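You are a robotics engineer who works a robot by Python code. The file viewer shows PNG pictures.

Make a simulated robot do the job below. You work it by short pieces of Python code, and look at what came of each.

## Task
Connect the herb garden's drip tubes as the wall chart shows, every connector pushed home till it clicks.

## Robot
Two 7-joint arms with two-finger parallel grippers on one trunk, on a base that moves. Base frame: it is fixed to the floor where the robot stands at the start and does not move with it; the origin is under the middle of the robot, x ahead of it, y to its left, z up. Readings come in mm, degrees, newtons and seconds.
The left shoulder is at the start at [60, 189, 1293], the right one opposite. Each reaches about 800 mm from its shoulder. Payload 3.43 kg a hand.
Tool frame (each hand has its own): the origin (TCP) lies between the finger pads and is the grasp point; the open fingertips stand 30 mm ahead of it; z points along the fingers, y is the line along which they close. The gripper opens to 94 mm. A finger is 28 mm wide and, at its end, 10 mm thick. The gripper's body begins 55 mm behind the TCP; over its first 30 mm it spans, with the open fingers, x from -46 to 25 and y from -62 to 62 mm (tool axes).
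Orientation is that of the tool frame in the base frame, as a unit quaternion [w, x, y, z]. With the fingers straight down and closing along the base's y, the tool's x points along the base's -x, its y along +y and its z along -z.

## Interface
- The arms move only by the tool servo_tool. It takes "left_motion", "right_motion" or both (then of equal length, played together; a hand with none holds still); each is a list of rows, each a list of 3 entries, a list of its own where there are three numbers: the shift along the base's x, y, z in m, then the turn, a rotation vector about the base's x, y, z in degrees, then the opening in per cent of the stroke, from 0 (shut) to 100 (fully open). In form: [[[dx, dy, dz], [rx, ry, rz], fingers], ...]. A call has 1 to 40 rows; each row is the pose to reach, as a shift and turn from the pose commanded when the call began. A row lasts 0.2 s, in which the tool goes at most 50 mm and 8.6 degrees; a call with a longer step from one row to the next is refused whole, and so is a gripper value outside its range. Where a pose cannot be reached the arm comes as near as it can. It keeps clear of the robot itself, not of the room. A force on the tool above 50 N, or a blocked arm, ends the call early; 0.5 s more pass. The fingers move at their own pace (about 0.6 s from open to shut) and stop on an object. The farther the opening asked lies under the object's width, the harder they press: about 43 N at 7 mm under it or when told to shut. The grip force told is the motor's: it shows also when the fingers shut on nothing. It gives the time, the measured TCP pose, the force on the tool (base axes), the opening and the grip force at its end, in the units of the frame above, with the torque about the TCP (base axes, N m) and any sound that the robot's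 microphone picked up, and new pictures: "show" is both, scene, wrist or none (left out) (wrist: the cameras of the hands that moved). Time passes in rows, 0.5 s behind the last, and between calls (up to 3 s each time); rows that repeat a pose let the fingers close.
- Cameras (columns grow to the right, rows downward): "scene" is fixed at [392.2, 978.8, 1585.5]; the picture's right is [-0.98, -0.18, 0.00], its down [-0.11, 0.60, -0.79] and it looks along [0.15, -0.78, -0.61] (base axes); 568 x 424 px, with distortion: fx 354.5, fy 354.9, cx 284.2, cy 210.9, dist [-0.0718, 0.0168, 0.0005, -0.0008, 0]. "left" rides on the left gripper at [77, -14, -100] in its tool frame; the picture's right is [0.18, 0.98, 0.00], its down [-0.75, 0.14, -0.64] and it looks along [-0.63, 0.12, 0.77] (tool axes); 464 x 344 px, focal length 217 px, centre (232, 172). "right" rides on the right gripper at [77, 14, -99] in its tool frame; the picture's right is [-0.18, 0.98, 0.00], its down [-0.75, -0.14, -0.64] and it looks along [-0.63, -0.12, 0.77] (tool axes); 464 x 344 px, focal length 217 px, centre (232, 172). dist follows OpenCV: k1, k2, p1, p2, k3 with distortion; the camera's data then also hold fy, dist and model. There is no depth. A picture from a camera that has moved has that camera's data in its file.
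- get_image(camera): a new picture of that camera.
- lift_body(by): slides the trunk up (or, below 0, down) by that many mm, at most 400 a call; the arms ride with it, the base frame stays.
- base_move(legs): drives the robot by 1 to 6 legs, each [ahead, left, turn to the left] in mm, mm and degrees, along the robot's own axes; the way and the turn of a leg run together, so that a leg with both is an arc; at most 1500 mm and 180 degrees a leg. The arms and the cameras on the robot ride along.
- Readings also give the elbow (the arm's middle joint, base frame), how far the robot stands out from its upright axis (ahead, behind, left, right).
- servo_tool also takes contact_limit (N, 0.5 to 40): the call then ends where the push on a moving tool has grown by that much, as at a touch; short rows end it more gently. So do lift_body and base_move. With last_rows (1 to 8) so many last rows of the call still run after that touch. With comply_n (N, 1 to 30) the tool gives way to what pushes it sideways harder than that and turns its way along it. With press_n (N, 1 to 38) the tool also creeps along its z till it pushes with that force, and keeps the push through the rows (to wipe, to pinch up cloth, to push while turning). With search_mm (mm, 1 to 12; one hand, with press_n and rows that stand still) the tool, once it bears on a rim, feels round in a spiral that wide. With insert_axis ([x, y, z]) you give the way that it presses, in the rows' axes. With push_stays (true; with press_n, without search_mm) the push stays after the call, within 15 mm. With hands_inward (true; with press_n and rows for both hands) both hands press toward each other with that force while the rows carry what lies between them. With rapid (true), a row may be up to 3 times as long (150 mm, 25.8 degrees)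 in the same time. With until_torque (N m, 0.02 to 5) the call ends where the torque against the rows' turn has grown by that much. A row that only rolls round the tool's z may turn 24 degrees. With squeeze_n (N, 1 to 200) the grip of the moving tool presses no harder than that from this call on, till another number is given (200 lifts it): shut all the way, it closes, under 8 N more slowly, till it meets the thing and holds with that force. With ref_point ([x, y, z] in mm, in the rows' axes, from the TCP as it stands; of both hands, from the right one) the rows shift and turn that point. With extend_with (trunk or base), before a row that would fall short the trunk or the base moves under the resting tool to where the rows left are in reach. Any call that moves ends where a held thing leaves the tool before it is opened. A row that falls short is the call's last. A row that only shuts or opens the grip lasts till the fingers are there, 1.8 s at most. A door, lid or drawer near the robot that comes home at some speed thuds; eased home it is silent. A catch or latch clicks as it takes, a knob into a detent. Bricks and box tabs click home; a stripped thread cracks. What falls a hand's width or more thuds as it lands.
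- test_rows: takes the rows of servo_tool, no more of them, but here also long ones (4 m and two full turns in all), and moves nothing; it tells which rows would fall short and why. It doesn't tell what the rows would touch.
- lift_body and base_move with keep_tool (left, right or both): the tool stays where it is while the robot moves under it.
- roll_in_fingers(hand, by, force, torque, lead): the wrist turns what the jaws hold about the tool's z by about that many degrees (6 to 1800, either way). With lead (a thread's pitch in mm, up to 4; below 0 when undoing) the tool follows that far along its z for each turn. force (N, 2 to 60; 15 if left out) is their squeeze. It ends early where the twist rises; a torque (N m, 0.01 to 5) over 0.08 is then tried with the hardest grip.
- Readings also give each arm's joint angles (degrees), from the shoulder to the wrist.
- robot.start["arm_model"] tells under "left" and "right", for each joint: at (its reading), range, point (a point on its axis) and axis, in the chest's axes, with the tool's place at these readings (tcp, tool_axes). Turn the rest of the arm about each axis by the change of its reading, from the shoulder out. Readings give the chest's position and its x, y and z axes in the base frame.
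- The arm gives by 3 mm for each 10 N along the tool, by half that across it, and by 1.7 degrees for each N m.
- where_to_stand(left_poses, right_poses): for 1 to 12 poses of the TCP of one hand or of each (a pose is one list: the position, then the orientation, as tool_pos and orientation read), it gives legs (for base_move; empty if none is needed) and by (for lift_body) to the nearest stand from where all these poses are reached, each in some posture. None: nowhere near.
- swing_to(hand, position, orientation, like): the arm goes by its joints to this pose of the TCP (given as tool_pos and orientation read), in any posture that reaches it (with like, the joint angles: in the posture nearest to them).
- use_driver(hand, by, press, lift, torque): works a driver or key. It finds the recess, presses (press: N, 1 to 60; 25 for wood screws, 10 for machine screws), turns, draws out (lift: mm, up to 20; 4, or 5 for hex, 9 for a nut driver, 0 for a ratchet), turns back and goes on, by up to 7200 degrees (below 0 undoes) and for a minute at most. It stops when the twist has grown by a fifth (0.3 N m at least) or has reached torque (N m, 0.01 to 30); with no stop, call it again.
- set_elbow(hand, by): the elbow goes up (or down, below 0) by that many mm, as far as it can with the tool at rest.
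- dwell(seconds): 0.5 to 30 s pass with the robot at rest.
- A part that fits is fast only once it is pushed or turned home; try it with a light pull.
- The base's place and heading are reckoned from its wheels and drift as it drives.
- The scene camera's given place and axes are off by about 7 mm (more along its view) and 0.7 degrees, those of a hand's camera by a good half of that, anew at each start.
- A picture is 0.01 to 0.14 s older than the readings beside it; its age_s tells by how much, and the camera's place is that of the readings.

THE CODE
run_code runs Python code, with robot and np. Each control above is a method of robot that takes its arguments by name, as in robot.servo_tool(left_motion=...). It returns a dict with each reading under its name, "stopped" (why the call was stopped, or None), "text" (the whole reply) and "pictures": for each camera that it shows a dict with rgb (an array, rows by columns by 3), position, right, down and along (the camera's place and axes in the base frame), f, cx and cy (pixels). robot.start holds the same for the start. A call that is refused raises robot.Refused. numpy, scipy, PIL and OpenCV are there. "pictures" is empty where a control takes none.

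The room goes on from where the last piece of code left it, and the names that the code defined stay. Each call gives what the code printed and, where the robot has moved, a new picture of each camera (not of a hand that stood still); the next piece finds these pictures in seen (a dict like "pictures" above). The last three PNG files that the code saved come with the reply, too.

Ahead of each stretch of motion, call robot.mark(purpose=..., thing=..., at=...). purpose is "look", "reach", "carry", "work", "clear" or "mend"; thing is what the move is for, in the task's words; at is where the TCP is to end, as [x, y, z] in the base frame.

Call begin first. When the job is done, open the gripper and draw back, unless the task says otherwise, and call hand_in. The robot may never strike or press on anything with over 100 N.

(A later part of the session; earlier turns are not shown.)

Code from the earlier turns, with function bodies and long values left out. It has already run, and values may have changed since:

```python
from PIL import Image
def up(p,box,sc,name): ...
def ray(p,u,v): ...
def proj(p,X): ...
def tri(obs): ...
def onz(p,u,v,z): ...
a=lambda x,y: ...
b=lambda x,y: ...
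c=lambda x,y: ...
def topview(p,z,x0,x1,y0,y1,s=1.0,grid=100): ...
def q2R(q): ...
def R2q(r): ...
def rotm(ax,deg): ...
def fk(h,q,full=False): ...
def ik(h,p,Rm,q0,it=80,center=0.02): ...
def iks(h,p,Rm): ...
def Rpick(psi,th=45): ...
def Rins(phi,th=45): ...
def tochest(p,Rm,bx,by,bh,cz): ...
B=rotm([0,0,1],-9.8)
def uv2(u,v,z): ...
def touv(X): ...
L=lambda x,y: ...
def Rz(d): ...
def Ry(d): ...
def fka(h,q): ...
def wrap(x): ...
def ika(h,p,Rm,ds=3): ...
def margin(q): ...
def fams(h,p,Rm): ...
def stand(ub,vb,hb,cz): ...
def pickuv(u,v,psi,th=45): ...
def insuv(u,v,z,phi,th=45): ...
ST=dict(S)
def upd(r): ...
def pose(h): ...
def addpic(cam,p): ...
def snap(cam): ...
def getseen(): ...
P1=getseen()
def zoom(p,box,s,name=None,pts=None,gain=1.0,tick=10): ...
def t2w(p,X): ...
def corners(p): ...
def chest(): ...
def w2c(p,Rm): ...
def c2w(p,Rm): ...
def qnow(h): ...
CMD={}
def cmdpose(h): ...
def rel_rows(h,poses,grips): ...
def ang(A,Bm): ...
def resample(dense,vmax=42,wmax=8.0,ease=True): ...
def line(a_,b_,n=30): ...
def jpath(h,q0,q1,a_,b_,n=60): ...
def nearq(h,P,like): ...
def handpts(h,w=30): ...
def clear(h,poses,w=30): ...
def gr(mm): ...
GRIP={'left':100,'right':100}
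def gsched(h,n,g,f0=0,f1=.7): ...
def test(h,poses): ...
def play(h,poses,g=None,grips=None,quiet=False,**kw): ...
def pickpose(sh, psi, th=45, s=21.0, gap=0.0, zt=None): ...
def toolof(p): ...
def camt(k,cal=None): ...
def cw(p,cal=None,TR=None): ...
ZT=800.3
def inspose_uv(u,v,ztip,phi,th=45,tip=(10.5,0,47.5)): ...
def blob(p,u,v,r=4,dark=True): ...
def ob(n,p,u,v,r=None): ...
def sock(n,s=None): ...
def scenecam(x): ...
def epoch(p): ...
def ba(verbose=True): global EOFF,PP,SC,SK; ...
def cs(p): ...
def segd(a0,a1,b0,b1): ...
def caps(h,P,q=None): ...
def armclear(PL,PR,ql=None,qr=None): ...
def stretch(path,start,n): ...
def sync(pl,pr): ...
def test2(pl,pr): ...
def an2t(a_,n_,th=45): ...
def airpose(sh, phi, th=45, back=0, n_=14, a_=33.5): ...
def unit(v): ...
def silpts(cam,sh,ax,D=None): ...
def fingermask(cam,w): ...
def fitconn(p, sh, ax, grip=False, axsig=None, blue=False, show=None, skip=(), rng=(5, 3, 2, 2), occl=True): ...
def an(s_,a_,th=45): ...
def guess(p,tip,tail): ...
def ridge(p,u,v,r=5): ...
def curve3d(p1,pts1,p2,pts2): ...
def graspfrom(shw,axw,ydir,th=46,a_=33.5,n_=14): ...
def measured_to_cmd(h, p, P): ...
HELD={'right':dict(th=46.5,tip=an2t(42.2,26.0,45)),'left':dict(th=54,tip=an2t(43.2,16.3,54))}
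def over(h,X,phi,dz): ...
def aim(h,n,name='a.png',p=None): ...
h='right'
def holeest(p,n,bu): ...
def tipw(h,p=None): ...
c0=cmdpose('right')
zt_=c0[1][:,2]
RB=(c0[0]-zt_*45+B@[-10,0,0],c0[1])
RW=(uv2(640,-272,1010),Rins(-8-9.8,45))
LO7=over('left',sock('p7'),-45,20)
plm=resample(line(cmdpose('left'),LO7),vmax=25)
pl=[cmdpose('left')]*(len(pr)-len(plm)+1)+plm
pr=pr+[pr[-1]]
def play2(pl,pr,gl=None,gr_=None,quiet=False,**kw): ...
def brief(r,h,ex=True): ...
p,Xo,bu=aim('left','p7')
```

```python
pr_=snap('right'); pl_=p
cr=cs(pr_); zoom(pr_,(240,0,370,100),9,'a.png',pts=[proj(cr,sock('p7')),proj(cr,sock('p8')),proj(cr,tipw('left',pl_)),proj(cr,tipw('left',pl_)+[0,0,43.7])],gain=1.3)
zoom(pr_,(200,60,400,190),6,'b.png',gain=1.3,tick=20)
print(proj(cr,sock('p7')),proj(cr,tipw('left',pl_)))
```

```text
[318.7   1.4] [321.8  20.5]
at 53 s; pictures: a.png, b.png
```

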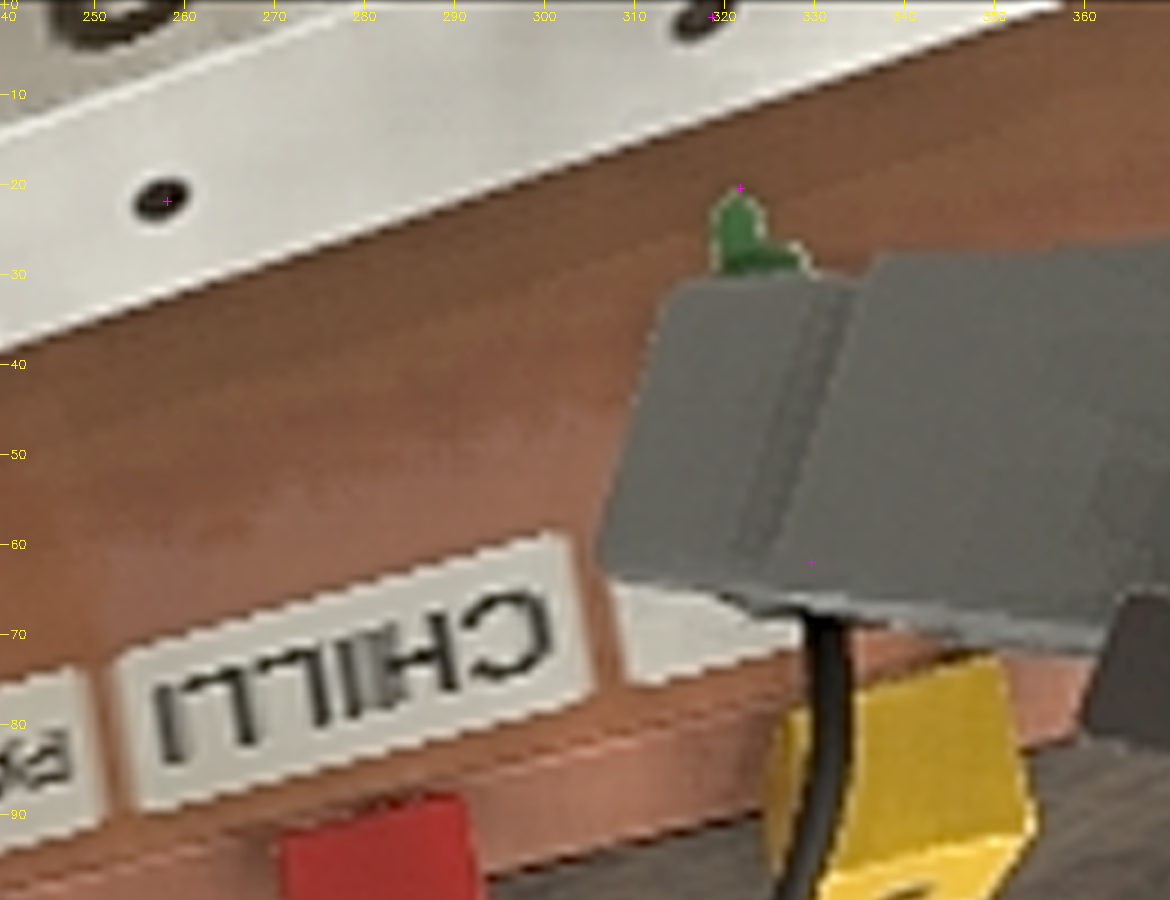

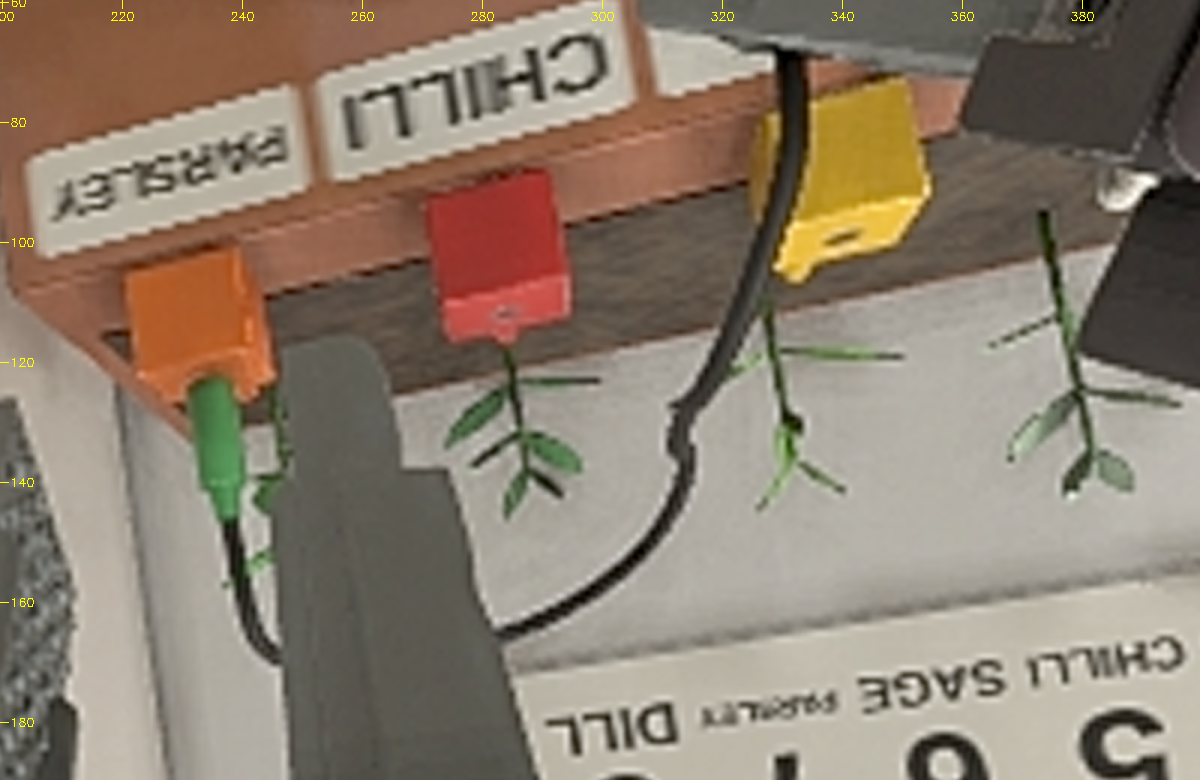

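```python
def enter(h,p,Hh,show=True):
    c0=cmdpose(h); d=Hh-tipw(h,p); A1=(c0[0]+d+[0,0,2.5],c0[1])
    r=play(h,resample(line(c0,A1),vmax=11),quiet=True)
    e=Hh-tipw(h); print('offset before entry',touv(-e))
    path=resample(line(A1,(A1[0]+[0,0,-15],A1[1])),vmax=1.4,ease=False)
    r=play(h,path,contact_limit=4,quiet=True); brief(r,h,False)
    dep=Hh[2]-tipw(h)[2]; print('depth %.1f'%dep,'snap' in r['text'])
    return dep,r
def press(h,Hh,F=18,**kw):
    r=play(h,[cmdpose(h)]*(5 if not kw else 3),press_n=F,insert_axis=[0,0,-1],quiet=True,**kw); brief(r,h)
    dep=Hh[2]-tipw(h)[2]; print('depth %.1f'%dep,'xy',touv(tipw(h)-Hh)[:2]); return dep,r
def pull(h,Hh,K=1.75):
    CMD[h]=None; c0=cmdpose(h); F=np.array(ST[h+'_ft_force']); up_=(F[2]+3.5)/K
    r=play(h,[(c0[0]+[0,0,up_*f],c0[1]) for f in (.45,.8,1,1)],quiet=True); CMD[h]=None; brief(r,h)
    dep=Hh[2]-tipw(h)[2]; print('after pull depth %.1f'%dep); return dep,r
def look(h,box=(195,80,275,170),s=9): return zoom(snap(h),box,s,gain=1.5)
h='left'; ob('p7',pl_,*bu); ob('p8',pr_,257.3,21.6,5); ob('p8',pl_,180.5,73.5,5)
Hh=holeest(pl_,'p7',bu); print(touv(Hh))
dep,r=enter(h,pl_,Hh); ims=[look(h)]
if dep>2.5:
    robot.mark(purpose='work',thing='press connector home in port 7',at=[float(x) for x in cmdpose(h)[0]+[0,0,-6]])
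    dep,r=press(h,Hh); ims.append(look(h))
    if 'snap' in r['text']: pull(h,Hh); ims.append(look(h))
Image.fromarray(np.hstack(ims)).save('a.png')
```

```text
[ 738.5 -184.7  849.2]
offset before entry [0.6 2.2 1.3]
t 55.7 STOP uv [ 727.9 -172.9  887.3] F [-1.3, -0.7, 0.1] w 9.9 grip 43.4 q [-36, 47, 40, 39, 96, 7, -101]
depth 5.1 False
t 57.0  uv [ 727.4 -171.7  881.4] F [-1.7, 0.6, 12.6] w 9.9 grip 42.9 q [-36, 48, 44, 34, 97, 7, -102]
    heard: snap
depth 10.8 xy [1.1 1.3]
t 57.9  uv [ 727.8 -172.   881.6] F [0.9, -1.4, -1.6] w 9.9 grip 43.3 q [-36, 47, 43, 37, 96, 7, -101]
after pull depth 10.8
at 58 s; pictures: scene, left
```

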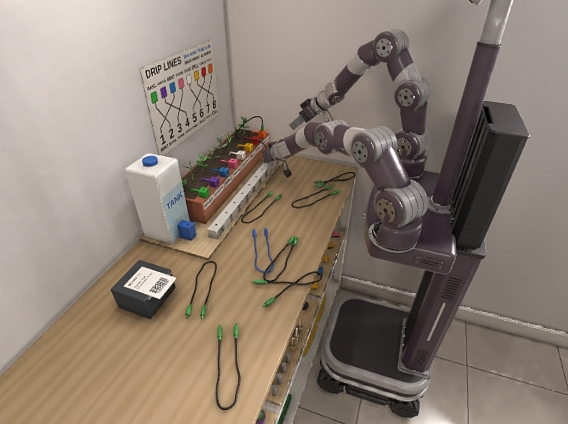

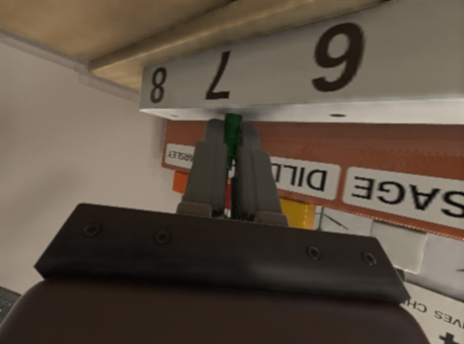

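```python
def tablepose(p,tip,tail,z=None):
    c_=cs(p); z=ZT+5.85 if z is None else z; A,Bq=onz(c_,*tip,z),onz(c_,*tail,z); a_=unit(A-Bq); mid=(A+Bq)/2
    return mid+a_*11.95,float(np.degrees(np.arctan2(a_[1],a_[0]))),float(np.linalg.norm(A-Bq))
shT,psi,ln=tablepose(P1['right'],(203,55),(234,70)); print(touv(shT),psi+9.8,ln)
h='left'
pk=pickpose(shT,psi,s=21); hov=(pk[0]+[0,0,40],pk[1]); print(fams(h,*w2c(*hov)),fams(h,*w2c(*pk)))
c0=cmdpose(h); RB=(c0[0]-c0[1][:,2]*55+[0,0,5],c0[1])
qb=nearq(h,RB,qnow(h)); q1=nearq(h,hov,np.array([-35,55,10,100,72,45,15])); print(qb,q1)
D=line(c0,RB,10)+jpath(h,qb,q1,RB,hov)[1:]
path=resample(D); print(len(path),clear(h,path[1:]),[int(armclear(P_,cmdpose('right'))) for P_ in path[::2]])
for p_,R_ in path[::2]: print(touv(p_))
print(test(h,path+[pk]))
```

```text
[ 423.1 -135.8  806.1] -125.24691081364718 44.25685023802487
[([-36, 43, 12, 100, 67, 50, 35], 4), ([-36, 22, 52, 70, -119, -54, -135], 36)] [([-36, 44, 22, 91, 70, 49, 31], 6), ([-36, 27, 57, 64, -117, -53, -138], 33)]
[ -35.7   27.1   61.3   38.7   96.1    7.3 -101.8] [-36.2  47.8   1.6 105.6  67.9  49.7  33.4]
20 {'table': (26, 12), 'manifold': (32, 1), 'planter': (60, 0), 'drip': (65, 0), 'board': (55, 3)} [60, 58, 54, 55, 59, 68, 81, 78, 77, 78]
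[ 716.7 -161.   894.8]
[ 685.5 -146.4  912.2]
[ 663.  -153.8  900.5]
[ 637.5 -157.5  890.1]
[ 609.4 -157.7  881.4]
[ 579.4 -154.5  874.6]
[ 548.  -148.1  870.1]
[ 515.6 -139.   867.8]
[ 482.8 -127.2  867.9]
[ 449.9 -113.3  870.4]
every row is in reach
at 58 s; pictures: scene
```

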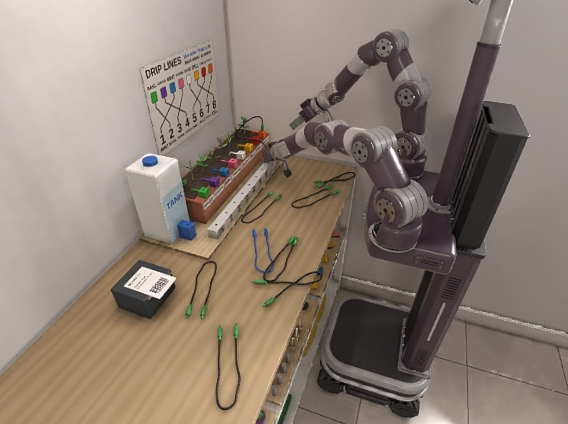

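```python
def bump(D,vec,i0=0):
    n=len(D)-i0; return D[:i0]+[(p+np.array(vec)*np.sin(np.pi*i/(n-1)),Rm) for i,(p,Rm) in enumerate(D[i0:])]
path=resample(bump(D,[0,0,28],9)); print(clear(h,path[1:]),min(int(armclear(P_,cmdpose('right'))) for P_ in path[::2]),test(h,path+[pk]))
def release(h,thing,at,w=27):
    robot.mark(purpose='clear',thing=thing,at=[float(x) for x in at]); c0=cmdpose(h)
    return play(h,[c0]*2,grips=[gr(w)]*2,quiet=True)
release(h,'port 7 connector',RB[0])
robot.mark(purpose='reach',thing='second black tube, connector for DILL',at=[float(x) for x in pk[0]])
r=play(h,path); CMD[h]=None
def seepick(h,shT,psi,name='a.png',blue=False,z=None,**kw):
    p=snap(h); T,Rm=toolof(p); a_=np.array([np.cos(np.radians(psi)),np.sin(np.radians(psi)),0]); sh_=[]
    s_,ax_,info=fitconn(p,Rm.T@(shT-T),Rm.T@a_,axsig=3,show=sh_,rng=(8,5,3,2),blue=blue,**kw)
    cam=camt(h); tip=proj(cam,s_+ax_*9.9); tail=proj(cam,s_-ax_*33.8)
    out=tablepose(p,tip,tail,z); print('fit z %.1f'%(T+Rm@s_)[2],info,'-> sh',touv(out[0]),'psi %.1f len %.1f'%(out[1]+9.8,out[2]),'moved',out[0]-shT)
    Image.fromarray(sh_[0]).save(name); return p,out[0],out[1]
p,shT2,psi2=seepick(h,shT,psi)
zoom(snap('right'),(200,0,400,190),6,'b.png',gain=1.3,tick=20); zoom(snap('scene'),(215,95,305,185),10,'c.png')
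```

```text
{'table': (39, 16), 'manifold': (37, 1), 'planter': (60, 0), 'drip': (65, 0)} 38 every row is in reach
t 63.1  uv [ 442.6 -107.6  872. ] F [-0.8, 0.0, -0.3] w 27.4 grip 0.1 q [-36, 40, 16, 98, 67, 50, 35]
    err [1.1 1.6 0.6] 0.32
fit z 805.6 (35, 0.57, {'rear': 0.24, 'tip': 0.35, 'tail': 0.09, 'end': 0.11, 'sh': 0.36, 'body': -0.33}) -> sh [ 423.7 -136.2  806.1] psi -126.5 len 43.1 moved [ 0.5 -0.5  0. ]
at 63 s; pictures: scene, left, a.png, b.png, c.png
```

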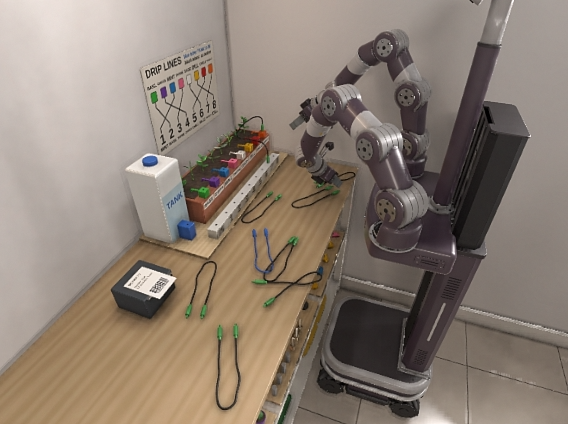

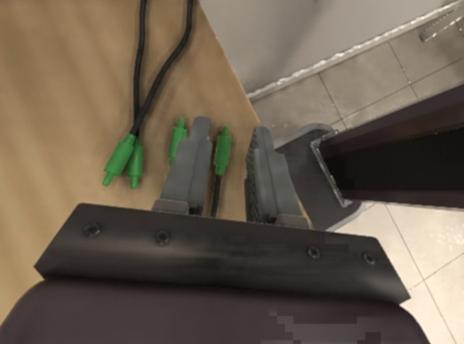

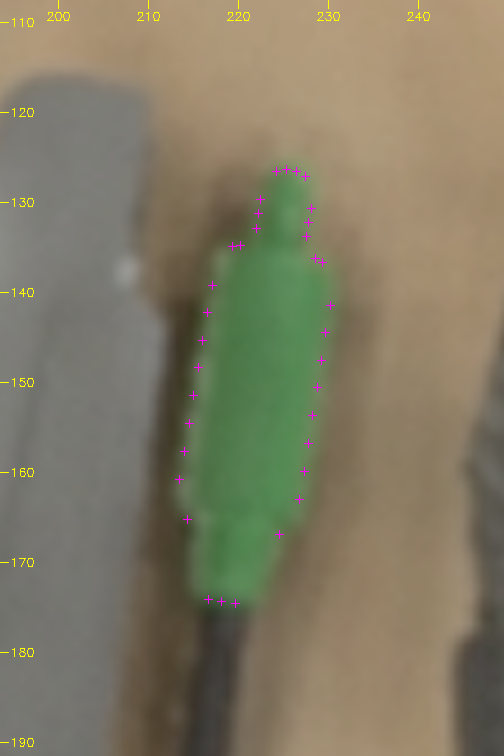

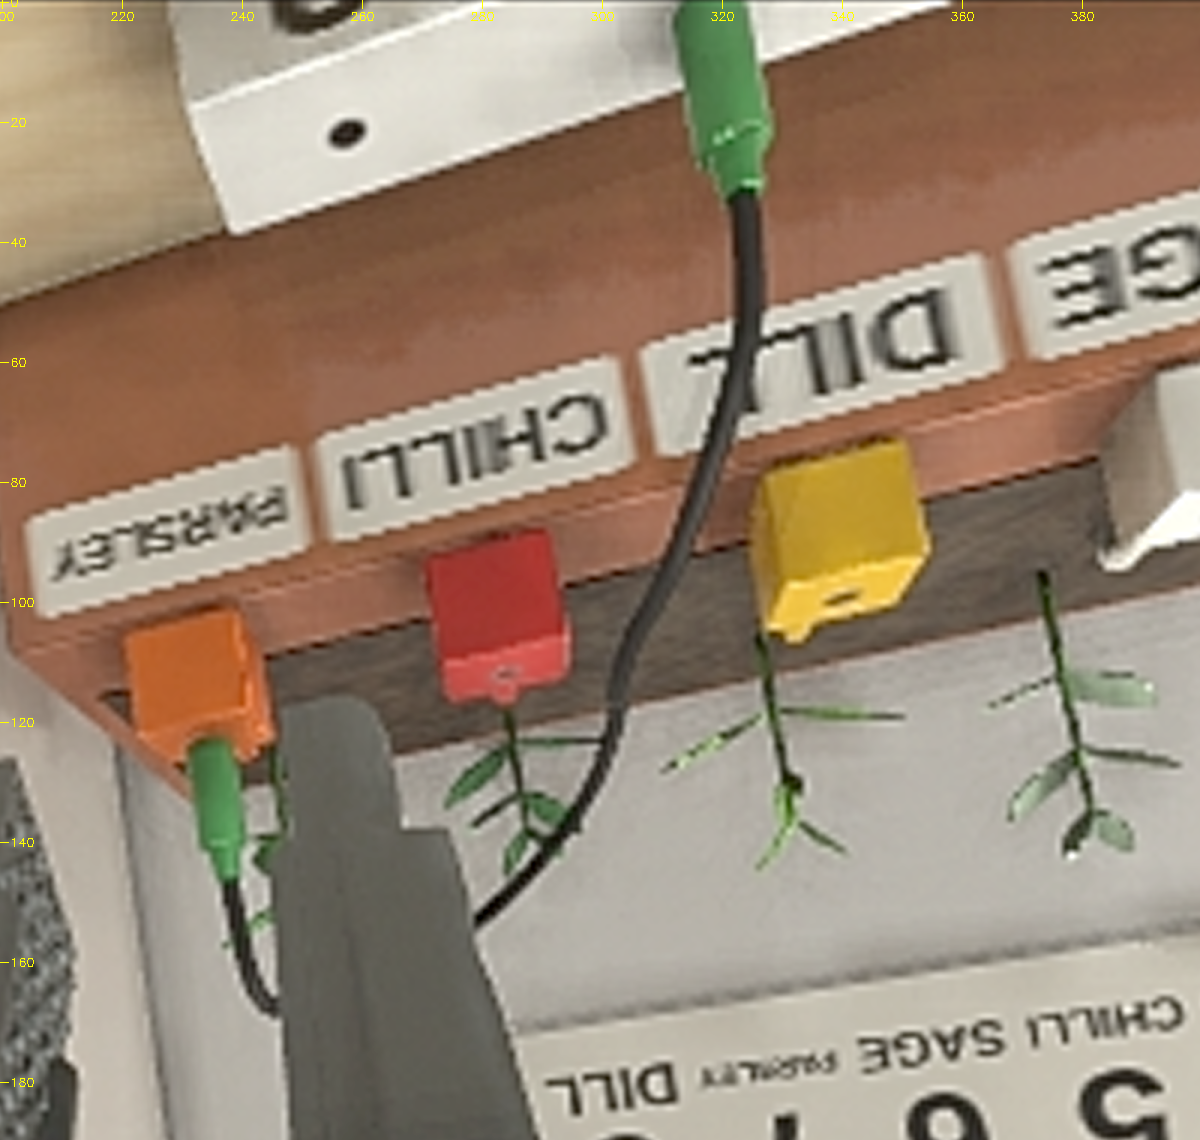

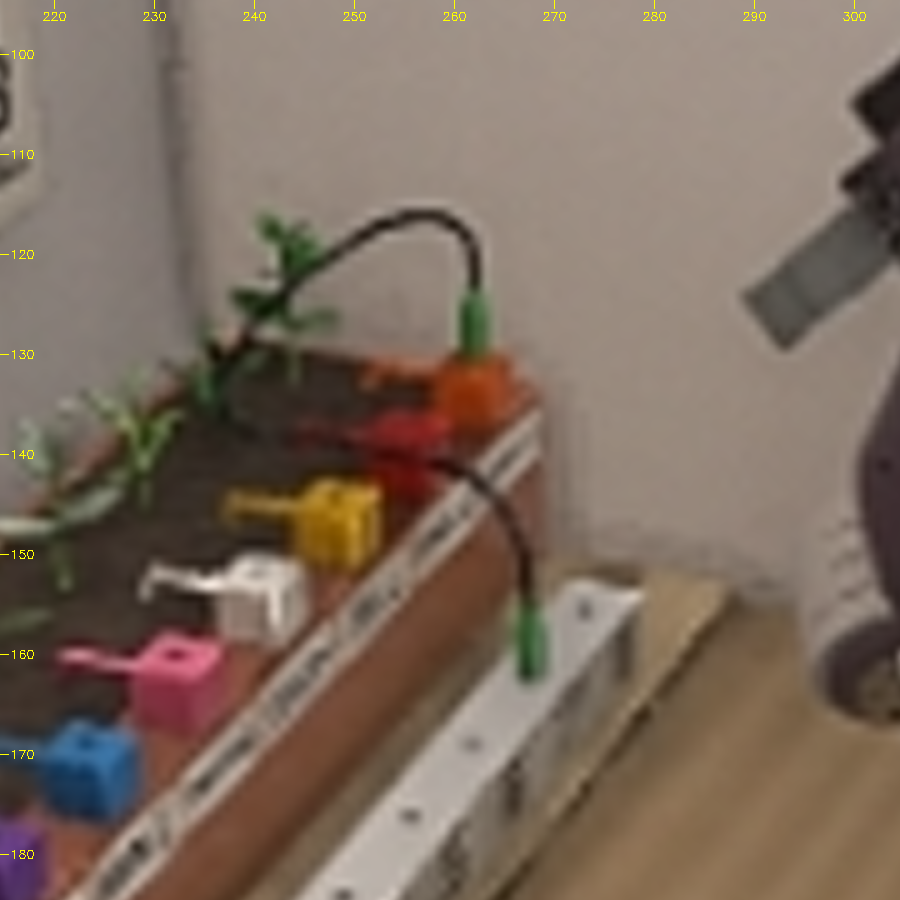

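```python
def tablegrip(h,p,shT,psi,th=45,s=21.0):
    pk=measured_to_cmd(h,p,pickpose(shT,psi,th=th,s=s))
    r=play(h,resample(line(cmdpose(h),(pk[0]+[0,0,4],pk[1])),vmax=16),quiet=True)
    c0=cmdpose(h); r=play(h,resample(line(c0,(pk[0]+[0,0,-5],pk[1])),vmax=1.3,ease=False),contact_limit=3,quiet=True); brief(r,h,False)
    p2=snap(h); T,Rm=toolof(p2); print('corner z %.1f'%(T+Rm@[-14,0,30])[2])
    return p2
def intool(h,p2,th=45,blue=False,sh=None,**kw):
    T,Rm=toolof(p2); zc=(T+Rm@[-14,0,30])[2]; cr_=np.array([-14,0,30.]); at,nt=an2t(1,0,th),an2t(0,1,th)
    s_,ax_,info=fitconn(p2,cr_+21*at-5.85*nt,at,axsig=2,show=sh,blue=blue,rng=(6,4,2,2),**kw)
    o,d=ray(camt(h),*proj(camt(h),s_)); s2=o+d*((cr_@nt-5.85)-o@nt)/(d@nt)
    print('in tool',an(s_,ax_,th),'| on bench plane',an(s2,ax_,th),'s %.1f'%((s2-cr_)@at),info); return s2,ax_
def shut(h,shift=(0,0,0)):
    c0=cmdpose(h); tgt=(c0[0]+c0[1]@np.array(shift,float),c0[1])
    r=play(h,[tgt]*3,grips=[0,0,0],quiet=True); brief(r,h)
p2=tablegrip(h,p,shT2,psi2); sh_=[]
s2,ax_=intool(h,p2,sh=sh_)
ds=(s2-[-14,0,30])@an2t(1,0)-21
if abs(ds)<4 and abs(s2[1])<4:
    shut(h,an2t(ds,0)+[0,s2[1],0]); sh_.append(look(h,(205,95,261,179)))
Image.fromarray(np.hstack(sh_)).save('d.png')
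```

```text
t 66.0 STOP uv [ 443.5 -110.9  830.5] F [0.0, -0.2, 0.7] w 27.4 grip 0.1 q [-36, 47, 17, 93, 68, 49, 31]
corner z 800.2
in tool a 32.3 n 24.9 y 0.7 th 44.0 side 0.6 | on bench plane a 32.4 n 25.3 y 0.7 th 44.0 side 0.6 s 21.1 (35, 0.62, {'rear': 0.58, 'tip': 0.33, 'tail': -0.09, 'end': 0.01, 'sh': 0.42, 'body': -0.22})
t 67.0  uv [ 442.3 -110.2  831.2] F [-0.4, -0.3, 0.0] w 9.8 grip 42.8 q [-36, 46, 17, 93, 68, 49, 31]
at 67 s; pictures: scene, left, d.png
```

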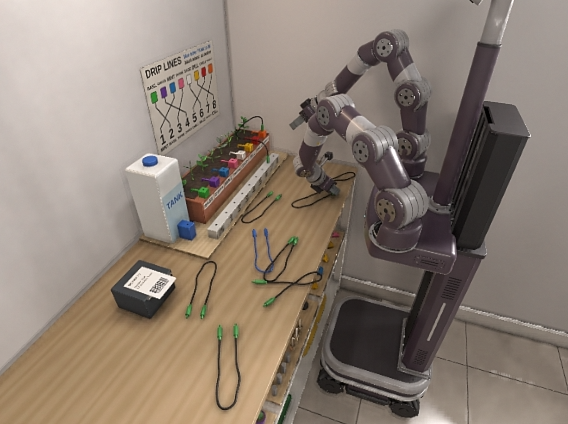

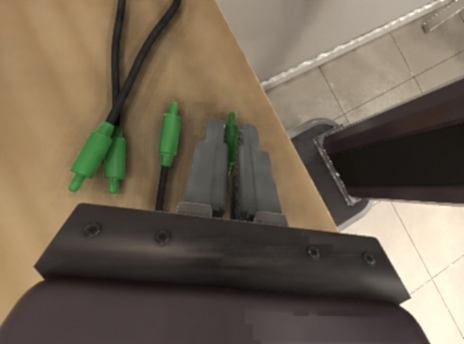

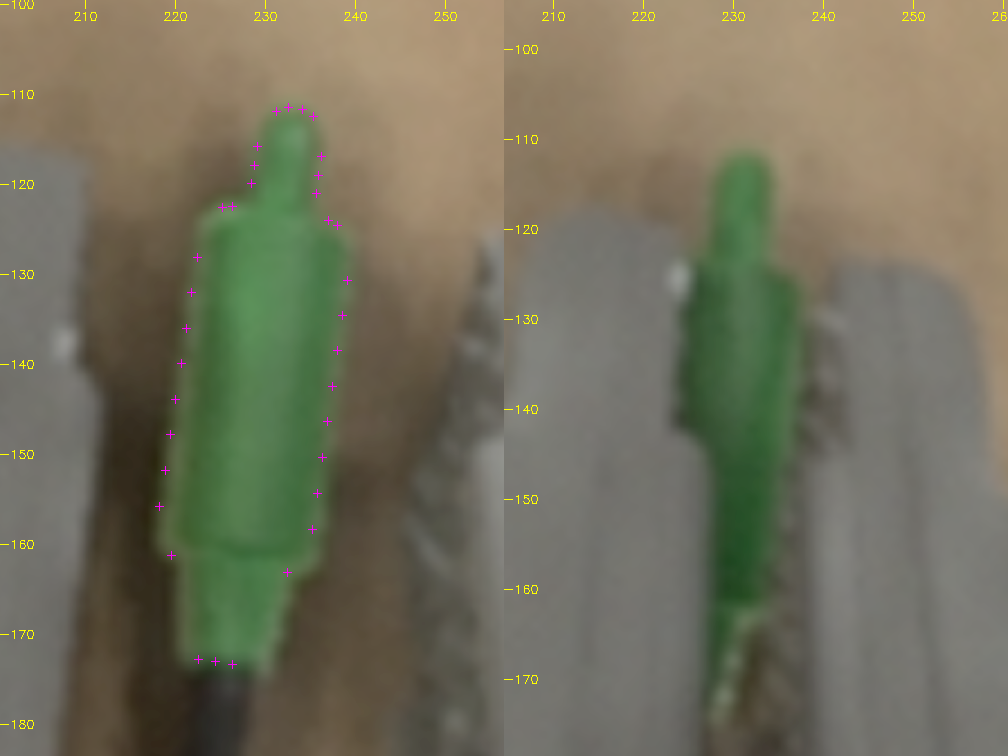

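```python
h='left'; HELD[h]=dict(th=45.5,tip=an2t(42.3,25.6,45))
LH=over(h,uv2(635,-50,1104),-45,0); print(fams(h,*w2c(*LH)))
c0=cmdpose(h); U=(c0[0]+[0,0,45],c0[1])
def blend(D1,D2,k=8):
    # round the corner between two dense paths
    D=D1+D2[1:]; P=np.array([d[0] for d in D]); Ps=P.copy(); j=len(D1)-1
    for i in range(1,len(P)-1):
        w=int(min(k,i,len(P)-1-i)); Ps[i]=P[i-w:i+w+1].mean(0)
    return [(Ps[i],D[i][1]) for i in range(len(D))]
D=blend(line(c0,U,9),line(U,LH,60),5)
path=resample(D,vmax=30); print(len(path),clear(h,path[2:]),[int(armclear(P_,cmdpose('right'))) for P_ in path[::2]],test(h,path))
for p_,R_ in path[::3]: print(touv(p_),np.round(touv(R_@[.707,0,.707]),2).tolist())
```

```text
[([-29, 4, 17, 91, 26, 26, -35], 21), ([-29, 4, 17, 91, -154, -26, 145], 10)]
19 {'table': (57, 0)} [82, 79, 85, 77, 74, 83, 95, 99, 112, 127] every row is in reach
[ 442.8 -110.6  844.8] [-0.59, -0.81, -0.0]
[ 463.5 -101.2  907.7] [-0.69, -0.7, -0.15]
[495.2 -86.8 957. ] [-0.76, -0.52, -0.4]
[ 526.9  -72.4 1006.3] [-0.69, -0.33, -0.64]
[ 558.5  -58.  1055.7] [-0.52, -0.17, -0.84]
[ 590.2  -43.6 1105. ] [-0.25, -0.05, -0.97]
[ 616.6  -31.6 1146.1] [0.01, -0.01, -1.0]
at 67 s; pictures: scene
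```

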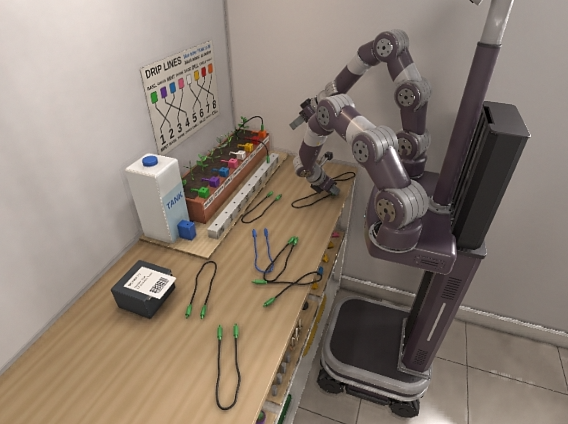

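```python
robot.mark(purpose='carry',thing='second black tube, for SAGE and port 6',at=[float(x) for x in LH[0]])
r=play(h,path)
```

```text
t 71.9  uv [ 616.8  -31.1 1145. ] F [-1.4, 0.6, -0.8] w 10.3 grip 42.9 q [-29, 9, 6, 98, 27, 25, -36]
    err [ 0.2  0.5 -1.1] 0.41
at 72 s; pictures: scene, left
```

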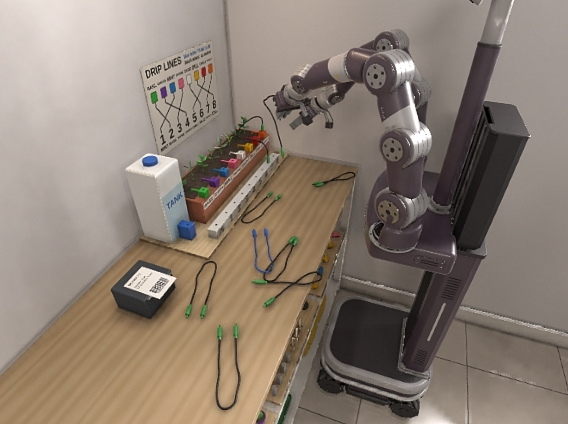

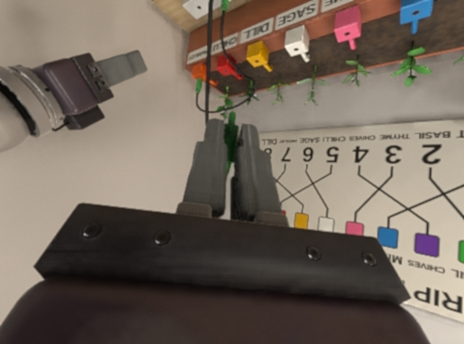

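```python
ps,pl_,pr_=snap('scene'),snap('left'),snap('right')
zoom(ps,(215,80,345,230),7,'a.png'); Image.fromarray(np.hstack([zoom(pl_,(0,0,464,230),2,tick=50),zoom(pr_,(0,0,464,230),2,tick=50)])).save('b.png')
```

```text
at 75 s; pictures: a.png, b.png
```

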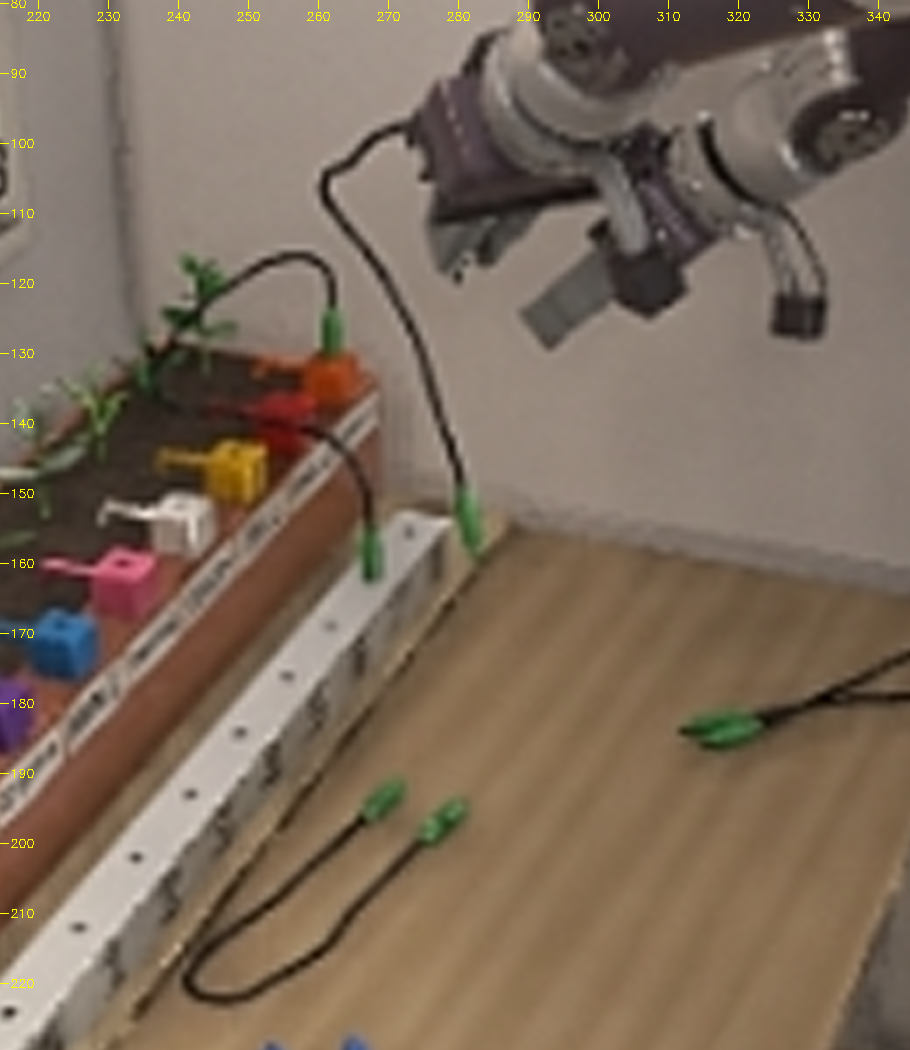

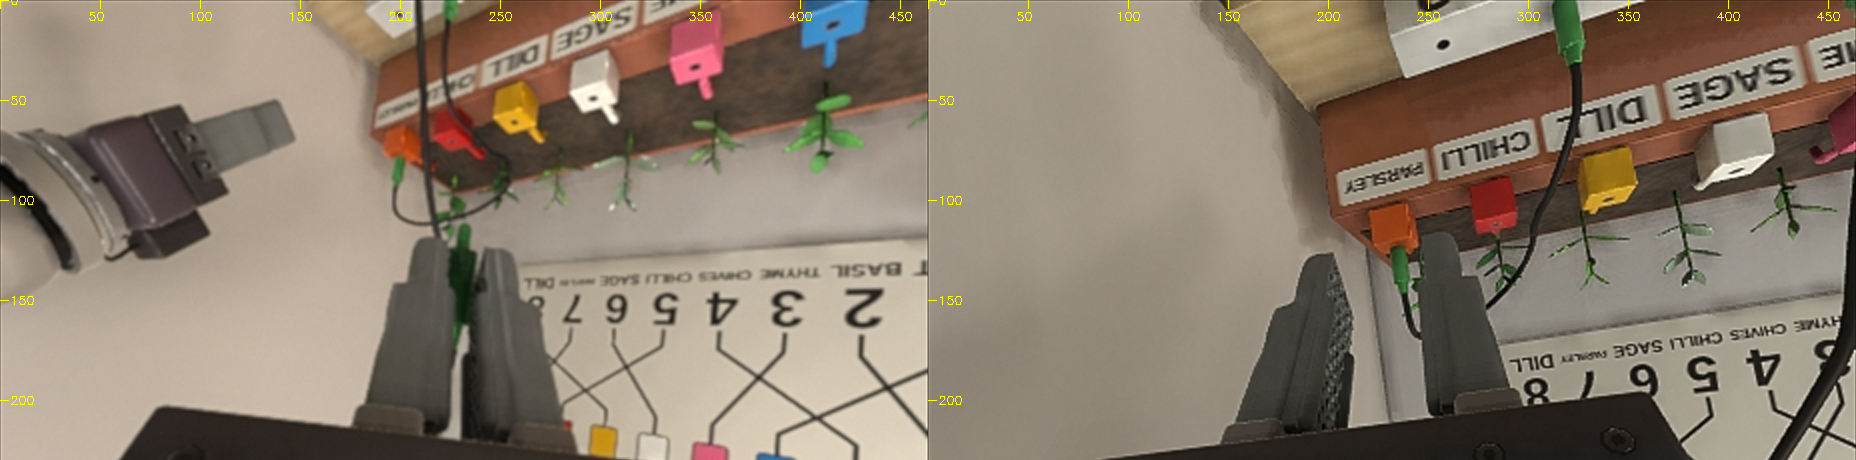

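```python
def curve3d(p1,pts1,p2,pts2,rng=(100,500),deg=2,quiet=False):
    c1,c2=cs(p1),cs(p2); pts2=np.array(pts2); cf=np.polyfit(pts2[:,1],pts2[:,0],min(deg,len(pts2)-1)); out=[]
    for u,v in pts1:
        o,d=ray(c1,u,v); t=np.arange(*rng,.25); X=o+t[:,None]*d; uv=proj(c2,X); e=np.abs(np.polyval(cf,uv[:,1])-uv[:,0])+.02*np.maximum(0,np.abs(uv[:,1]-pts2[:,1].mean())-120)
        j=np.argmin(e); out.append(X[j])
        if not quiet: print((u,v),touv(X[j]),uv[j],round(e[j],1))
    return np.array(out)
ps=snap('scene'); pl_=snap('left'); pr_=snap('right')
pts2=[ridge(pl_,u,v) for u,v in [(209,2),(210,20),(211,40),(212,60),(214,95)]]; print(pts2)
X=curve3d(ps,[(282.3,158.5),(280.3,149),(278,141),(275,131),(271,121),(266,113.5)],pl_,pts2,rng=(1100,1400),deg=1)
for x in X: print(proj(cs(pr_),x))
Image.fromarray(np.hstack([zoom(ps,(250,85,310,170),8),zoom(pl_,(195,85,275,170),8,gain=1.4)])).save('a.png')
```

```text
[(209.78379936581146, 2.0), (211.33312731767614, 20.0), (212.3177618069815, 40.0), (214.07573149741825, 60.0), (216.55410279531108, 95.0)]
(282.3, 158.5) [ 651.5 -126.8  912.3] [208.3 -47.9] 2.1
(280.3, 149) [ 658.6 -124.6  953.4] [209.1  -8. ] 0.0
(278, 141) [ 666.7 -122.2  986.8] [211.6  25.7] 0.0
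(275, 131) [ 677.5 -120.5 1026.7] [214.4  65.9] 0.0
(271, 121) [ 694.6 -125.3 1061.9] [217.1 103.9] 0.0
(266, 113.5) [ 721.  -142.3 1081.2] [218.9 128.3] 0.0
[476.5 -64.9]
[489.8  17. ]
[497.7  82.9]
[502.3 156.7]
[482.  215.4]
[431.8 238.2]
at 76 s; pictures: a.png
```

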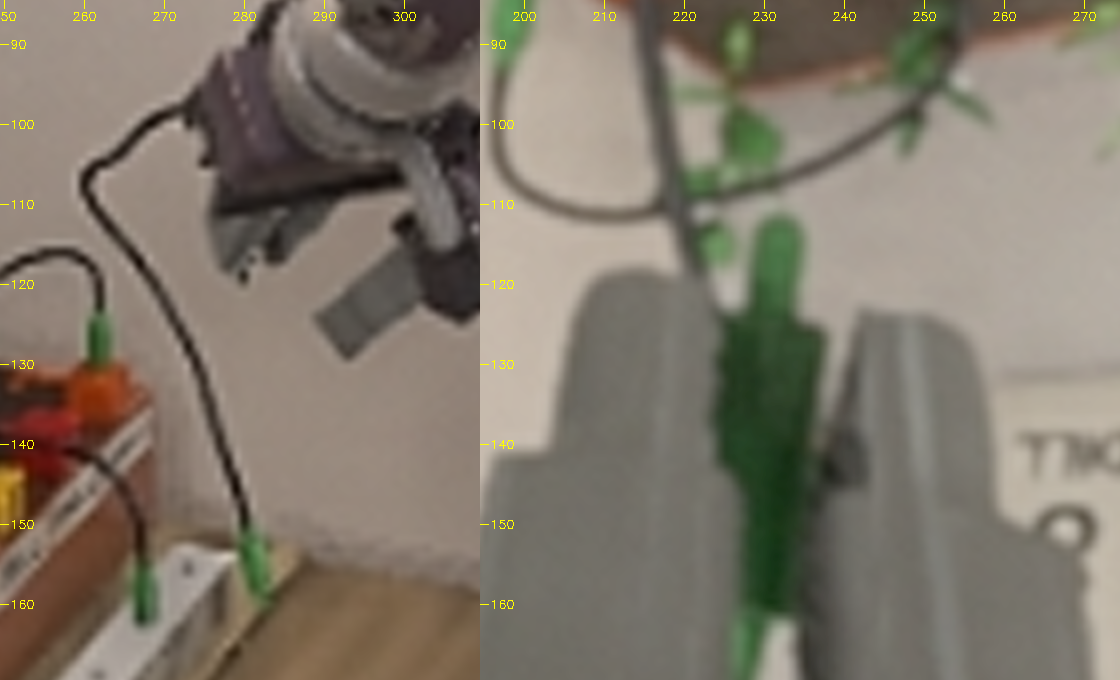

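```python
X=curve3d(pr_,[(462,150),(455,175),(445,195),(432,218)],pl_,pts2+[(219,112),(221.5,122)],rng=(100,400),deg=2)
for x in X: print(proj(cs(ps),x))
Bsh=uv2(657,-133,918); h='right'
RP=airpose(Bsh,35,42,back=62); RG=airpose(Bsh,35,42)
print(fams(h,*w2c(*RP)),fams(h,*w2c(*RG)),armclear(cmdpose('left'),RG),armclear(cmdpose('left'),RP),qnow(h))
path=resample(line(cmdpose(h),RP),vmax=30); print(clear(h,path,50),test(h,path+[RG]))
```

```text
(462, 150) [ 687.8 -131.6 1019.2] [214.3  66.9] 0.1
(455, 175) [ 696.1 -133.3 1034.6] [216.1  83.2] 0.1
(445, 195) [ 705.  -136.5 1048. ] [217.5  97.6] 0.1
(432, 218) [ 717.9 -140.8 1065.5] [219.9 115.5] 0.0
[273.6 131.3]
[271.6 127. ]
[269.7 123. ]
[266.8 117.7]
[([24, 19, 13, 122, 89, 35, -139], 20), ([24, 10, 29, 112, -96, -35, 46], 27)] [([15, 18, 22, 108, 87, 31, -128], 24), ([15, 18, 22, 108, -93, -31, 52], 35)] 89.52434901528838 126.40552308643333 [ 22.4   9.6  16.7 115.6 -58.7 -11.7  48.1]
{'wall': (49, 0)} every row is in reach
at 76 s; pictures: scene
```

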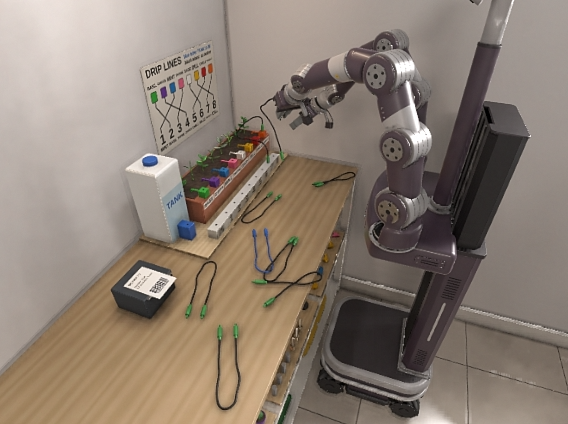

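```python
robot.mark(purpose='reach',thing='second black tube, hanging connector for port 6',at=[float(x) for x in RG[0]])
r=play(h,path,g=gr(46))
```

```text
t 78.2  uv [ 595.2 -176.1  952.5] F [0.7, -0.3, 1.0] w 46.1 grip 0.1 q [24, 18, 14, 121, -92, -35, 42]
    err [0.5 0.4 1. ] 0.11
at 78 s; pictures: scene, right
```

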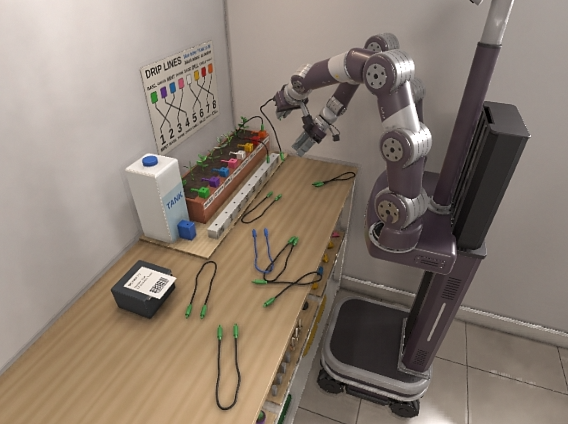

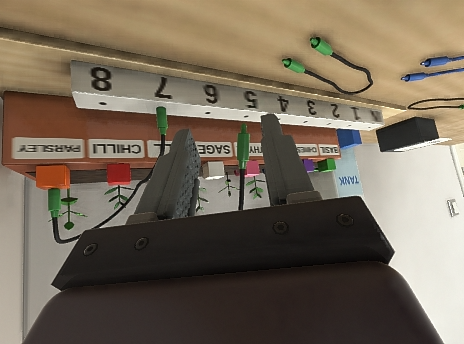

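```python
ps,pl_,pr_=snap('scene'),snap('left'),snap('right')
Image.fromarray(np.hstack([zoom(ps,(250,85,330,185),7),zoom(pr_,(160,60,300,200),5,gain=1.3)])).save('a.png')
```

```text
at 79 s; pictures: a.png
```

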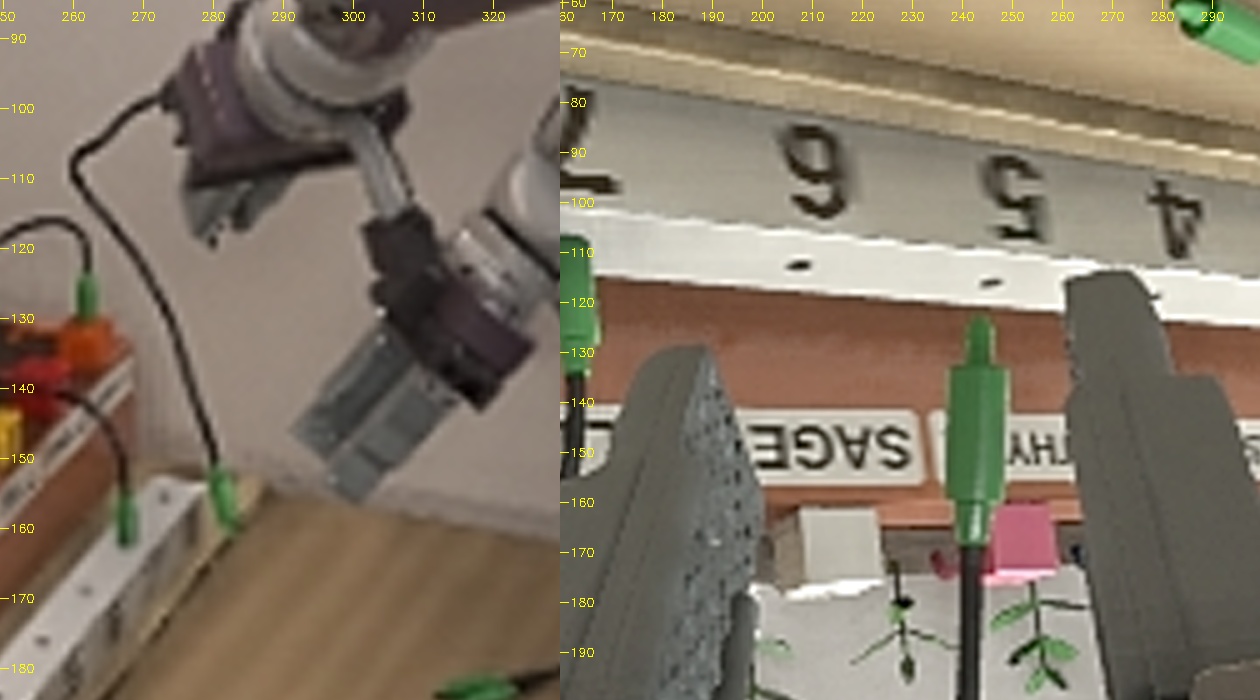

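```python
def greenline(p,u,v,ru=6,rv=9,blue=False):
    u0,v0=int(u)-ru,int(v)-rv; W=p['rgb'][v0:v0+2*rv+1,u0:u0+2*ru+1].astype(float)
    g=(W[...,2]-W[...,0]) if blue else W[...,1]-(W[...,0]*.75+W[...,2]*.25); g=np.clip(g-np.median(g)-.2*(g.max()-np.median(g)),0,None)
    yy,xx=np.mgrid[:g.shape[0],:g.shape[1]]; m=np.array([(g*xx).sum(),(g*yy).sum()])/g.sum(); Dv=np.stack([xx-m[0],yy-m[1]],-1).reshape(-1,2)
    w,V=np.linalg.eigh((Dv*g.reshape(-1,1)).T@Dv/g.sum()); d=V[:,1]*np.sign(V[1,1])
    return m+[u0,v0],d
def hang(h,p,tip,tail,ps=None,spt=None,blue=False,show=None):
    T,Rm=toolof(p); s_,a_,info=fitconn(p,*guess(p,tip,tail),axsig=6,blue=blue,show=show); print('mono',touv(T+Rm@s_),np.round(touv(Rm@a_),2).tolist(),an(s_,a_),info)
    if ps is None: return T+Rm@s_,Rm@a_
    cam=camt(h); c1=cs(p); c2=cs(ps); m,d=greenline(ps,*spt,blue=blue)
    X,rr=tri([(c1,*proj(cam,s_-a_*13)),(c2,*m)])
    n1=np.cross(ray(c1,*proj(cam,s_+a_*10))[1],ray(c1,*proj(cam,s_-a_*33))[1]); n2=np.cross(ray(c2,*(m-d*4))[1],ray(c2,*(m+d*4))[1])
    ax=unit(np.cross(n1,n2)); ax*=-np.sign(ax[2]); print('stereo',touv(X+ax*13),np.round(touv(ax),2).tolist(),an(Rm.T@(X+ax*13-T),Rm.T@ax),rr)
    return (T+Rm@s_,Rm@a_),(X+ax*13,ax)
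sh_=[]; mono,ster=hang('right',pr_,(243.4,121.5),(241.5,168),ps,(281.5,155.5),show=sh_)
X=curve3d(ps,[ridge(ps,u,v,3) for u,v in [(280,148),(279,144),(278,140)]],pr_,[ridge(pr_,u,v) for u,v in [(241,172),(241,185),(241,197),(240,207)]],rng=(1100,1400),deg=1)
```

```text
mono [ 651.7 -126.   908.5] [-0.36, -0.0, -0.93] a 40.1 n 77.6 y 8.6 th 59.8 side 11.8 (35, 0.71, {'rear': -0.06, 'tip': 0.46, 'tail': -0.21, 'end': -1.54, 'sh': 0.35, 'body': 0.4})
stereo [ 651.9 -126.6  909.6] [-0.23, 0.08, -0.97] a 39.1 n 77.3 y 8.0 th 50.5 side 11.3 [array([-0.4,  1.1]), array([0.1, 0.3])]
(280.0, 148.0) [ 661.9 -130.   954.5] [241.  181.8] 0.1
(278.0, 144.0) [ 669.3 -128.4  971. ] [240.9 199.4] 0.1
(277.0, 140.0) [ 673.2 -128.5  987.1] [241.1 216.2] 0.1
at 79 s; pictures: none, as the robot has not moved
```

```python
def airgrip(h,p,shw,axw,th=46,n_=16,a_=33.5,w=32,blue=False,go=True):
    T,Rm=toolof(p); G=graspfrom(shw,axw,Rm[:,1],th=th,n_=n_,a_=a_); Gc=measured_to_cmd(h,p,G); c0=cmdpose(h)
    mid=(Gc[0]-Gc[1]@an2t(0,26,th),Gc[1]); path=resample(blend(line(c0,mid,20),line(mid,Gc,14),4),vmax=17,wmax=4.5)
    o='left' if h=='right' else 'right'; print(len(path),'arms',int(armclear(*((Gc,cmdpose(o)) if h=='left' else (cmdpose(o),Gc)))),clear(h,path,46)); t=test(h,path); print(t)
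    if 'every row' not in t or not go: return None
    r=play(h,path,grips=gsched(h,len(path),gr(w),.5,1),quiet=True); brief(r,h)
    p2=snap(h); T2,R2=toolof(p2); sh_=[]; s0,a0=R2.T@(shw-T2),R2.T@axw
    s_,ax_,info=fitconn(p2,s0,a0,axsig=.5,show=sh_,rng=(7,4,2,2),blue=blue); print('expected',an(s0,a0,th),'| fit',an(s_,ax_,th),info)
    return s_,ax_,s0,sh_
res=airgrip('right',pr_,(mono[0]+ster[0])/2,unit(B@[-.24,.07,-.97]))
Image.fromarray(np.hstack([res[3][0],zoom(snap('scene'),(260,110,330,194),9)])).save('b.png')
```

```text
6 arms 88 {'wall': (65, 0)}
every row is in reach
t 80.3  uv [ 646.8 -136.8  943.5] F [0.0, 0.2, -0.1] w 32.5 grip 0.1 q [16, 30, 5, 111, -111, -36, 76]
expected a 33.2 n 15.4 y -0.5 th 46.0 side -0.0 | fit a 36.5 n 21.9 y -0.4 th 47.2 side -0.9 (35, 0.6, {'rear': 0.11, 'tip': -0.06, 'tail': -0.51, 'end': -0.22, 'sh': 0.23, 'body': 0.2})
at 80 s; pictures: scene, right, b.png
```

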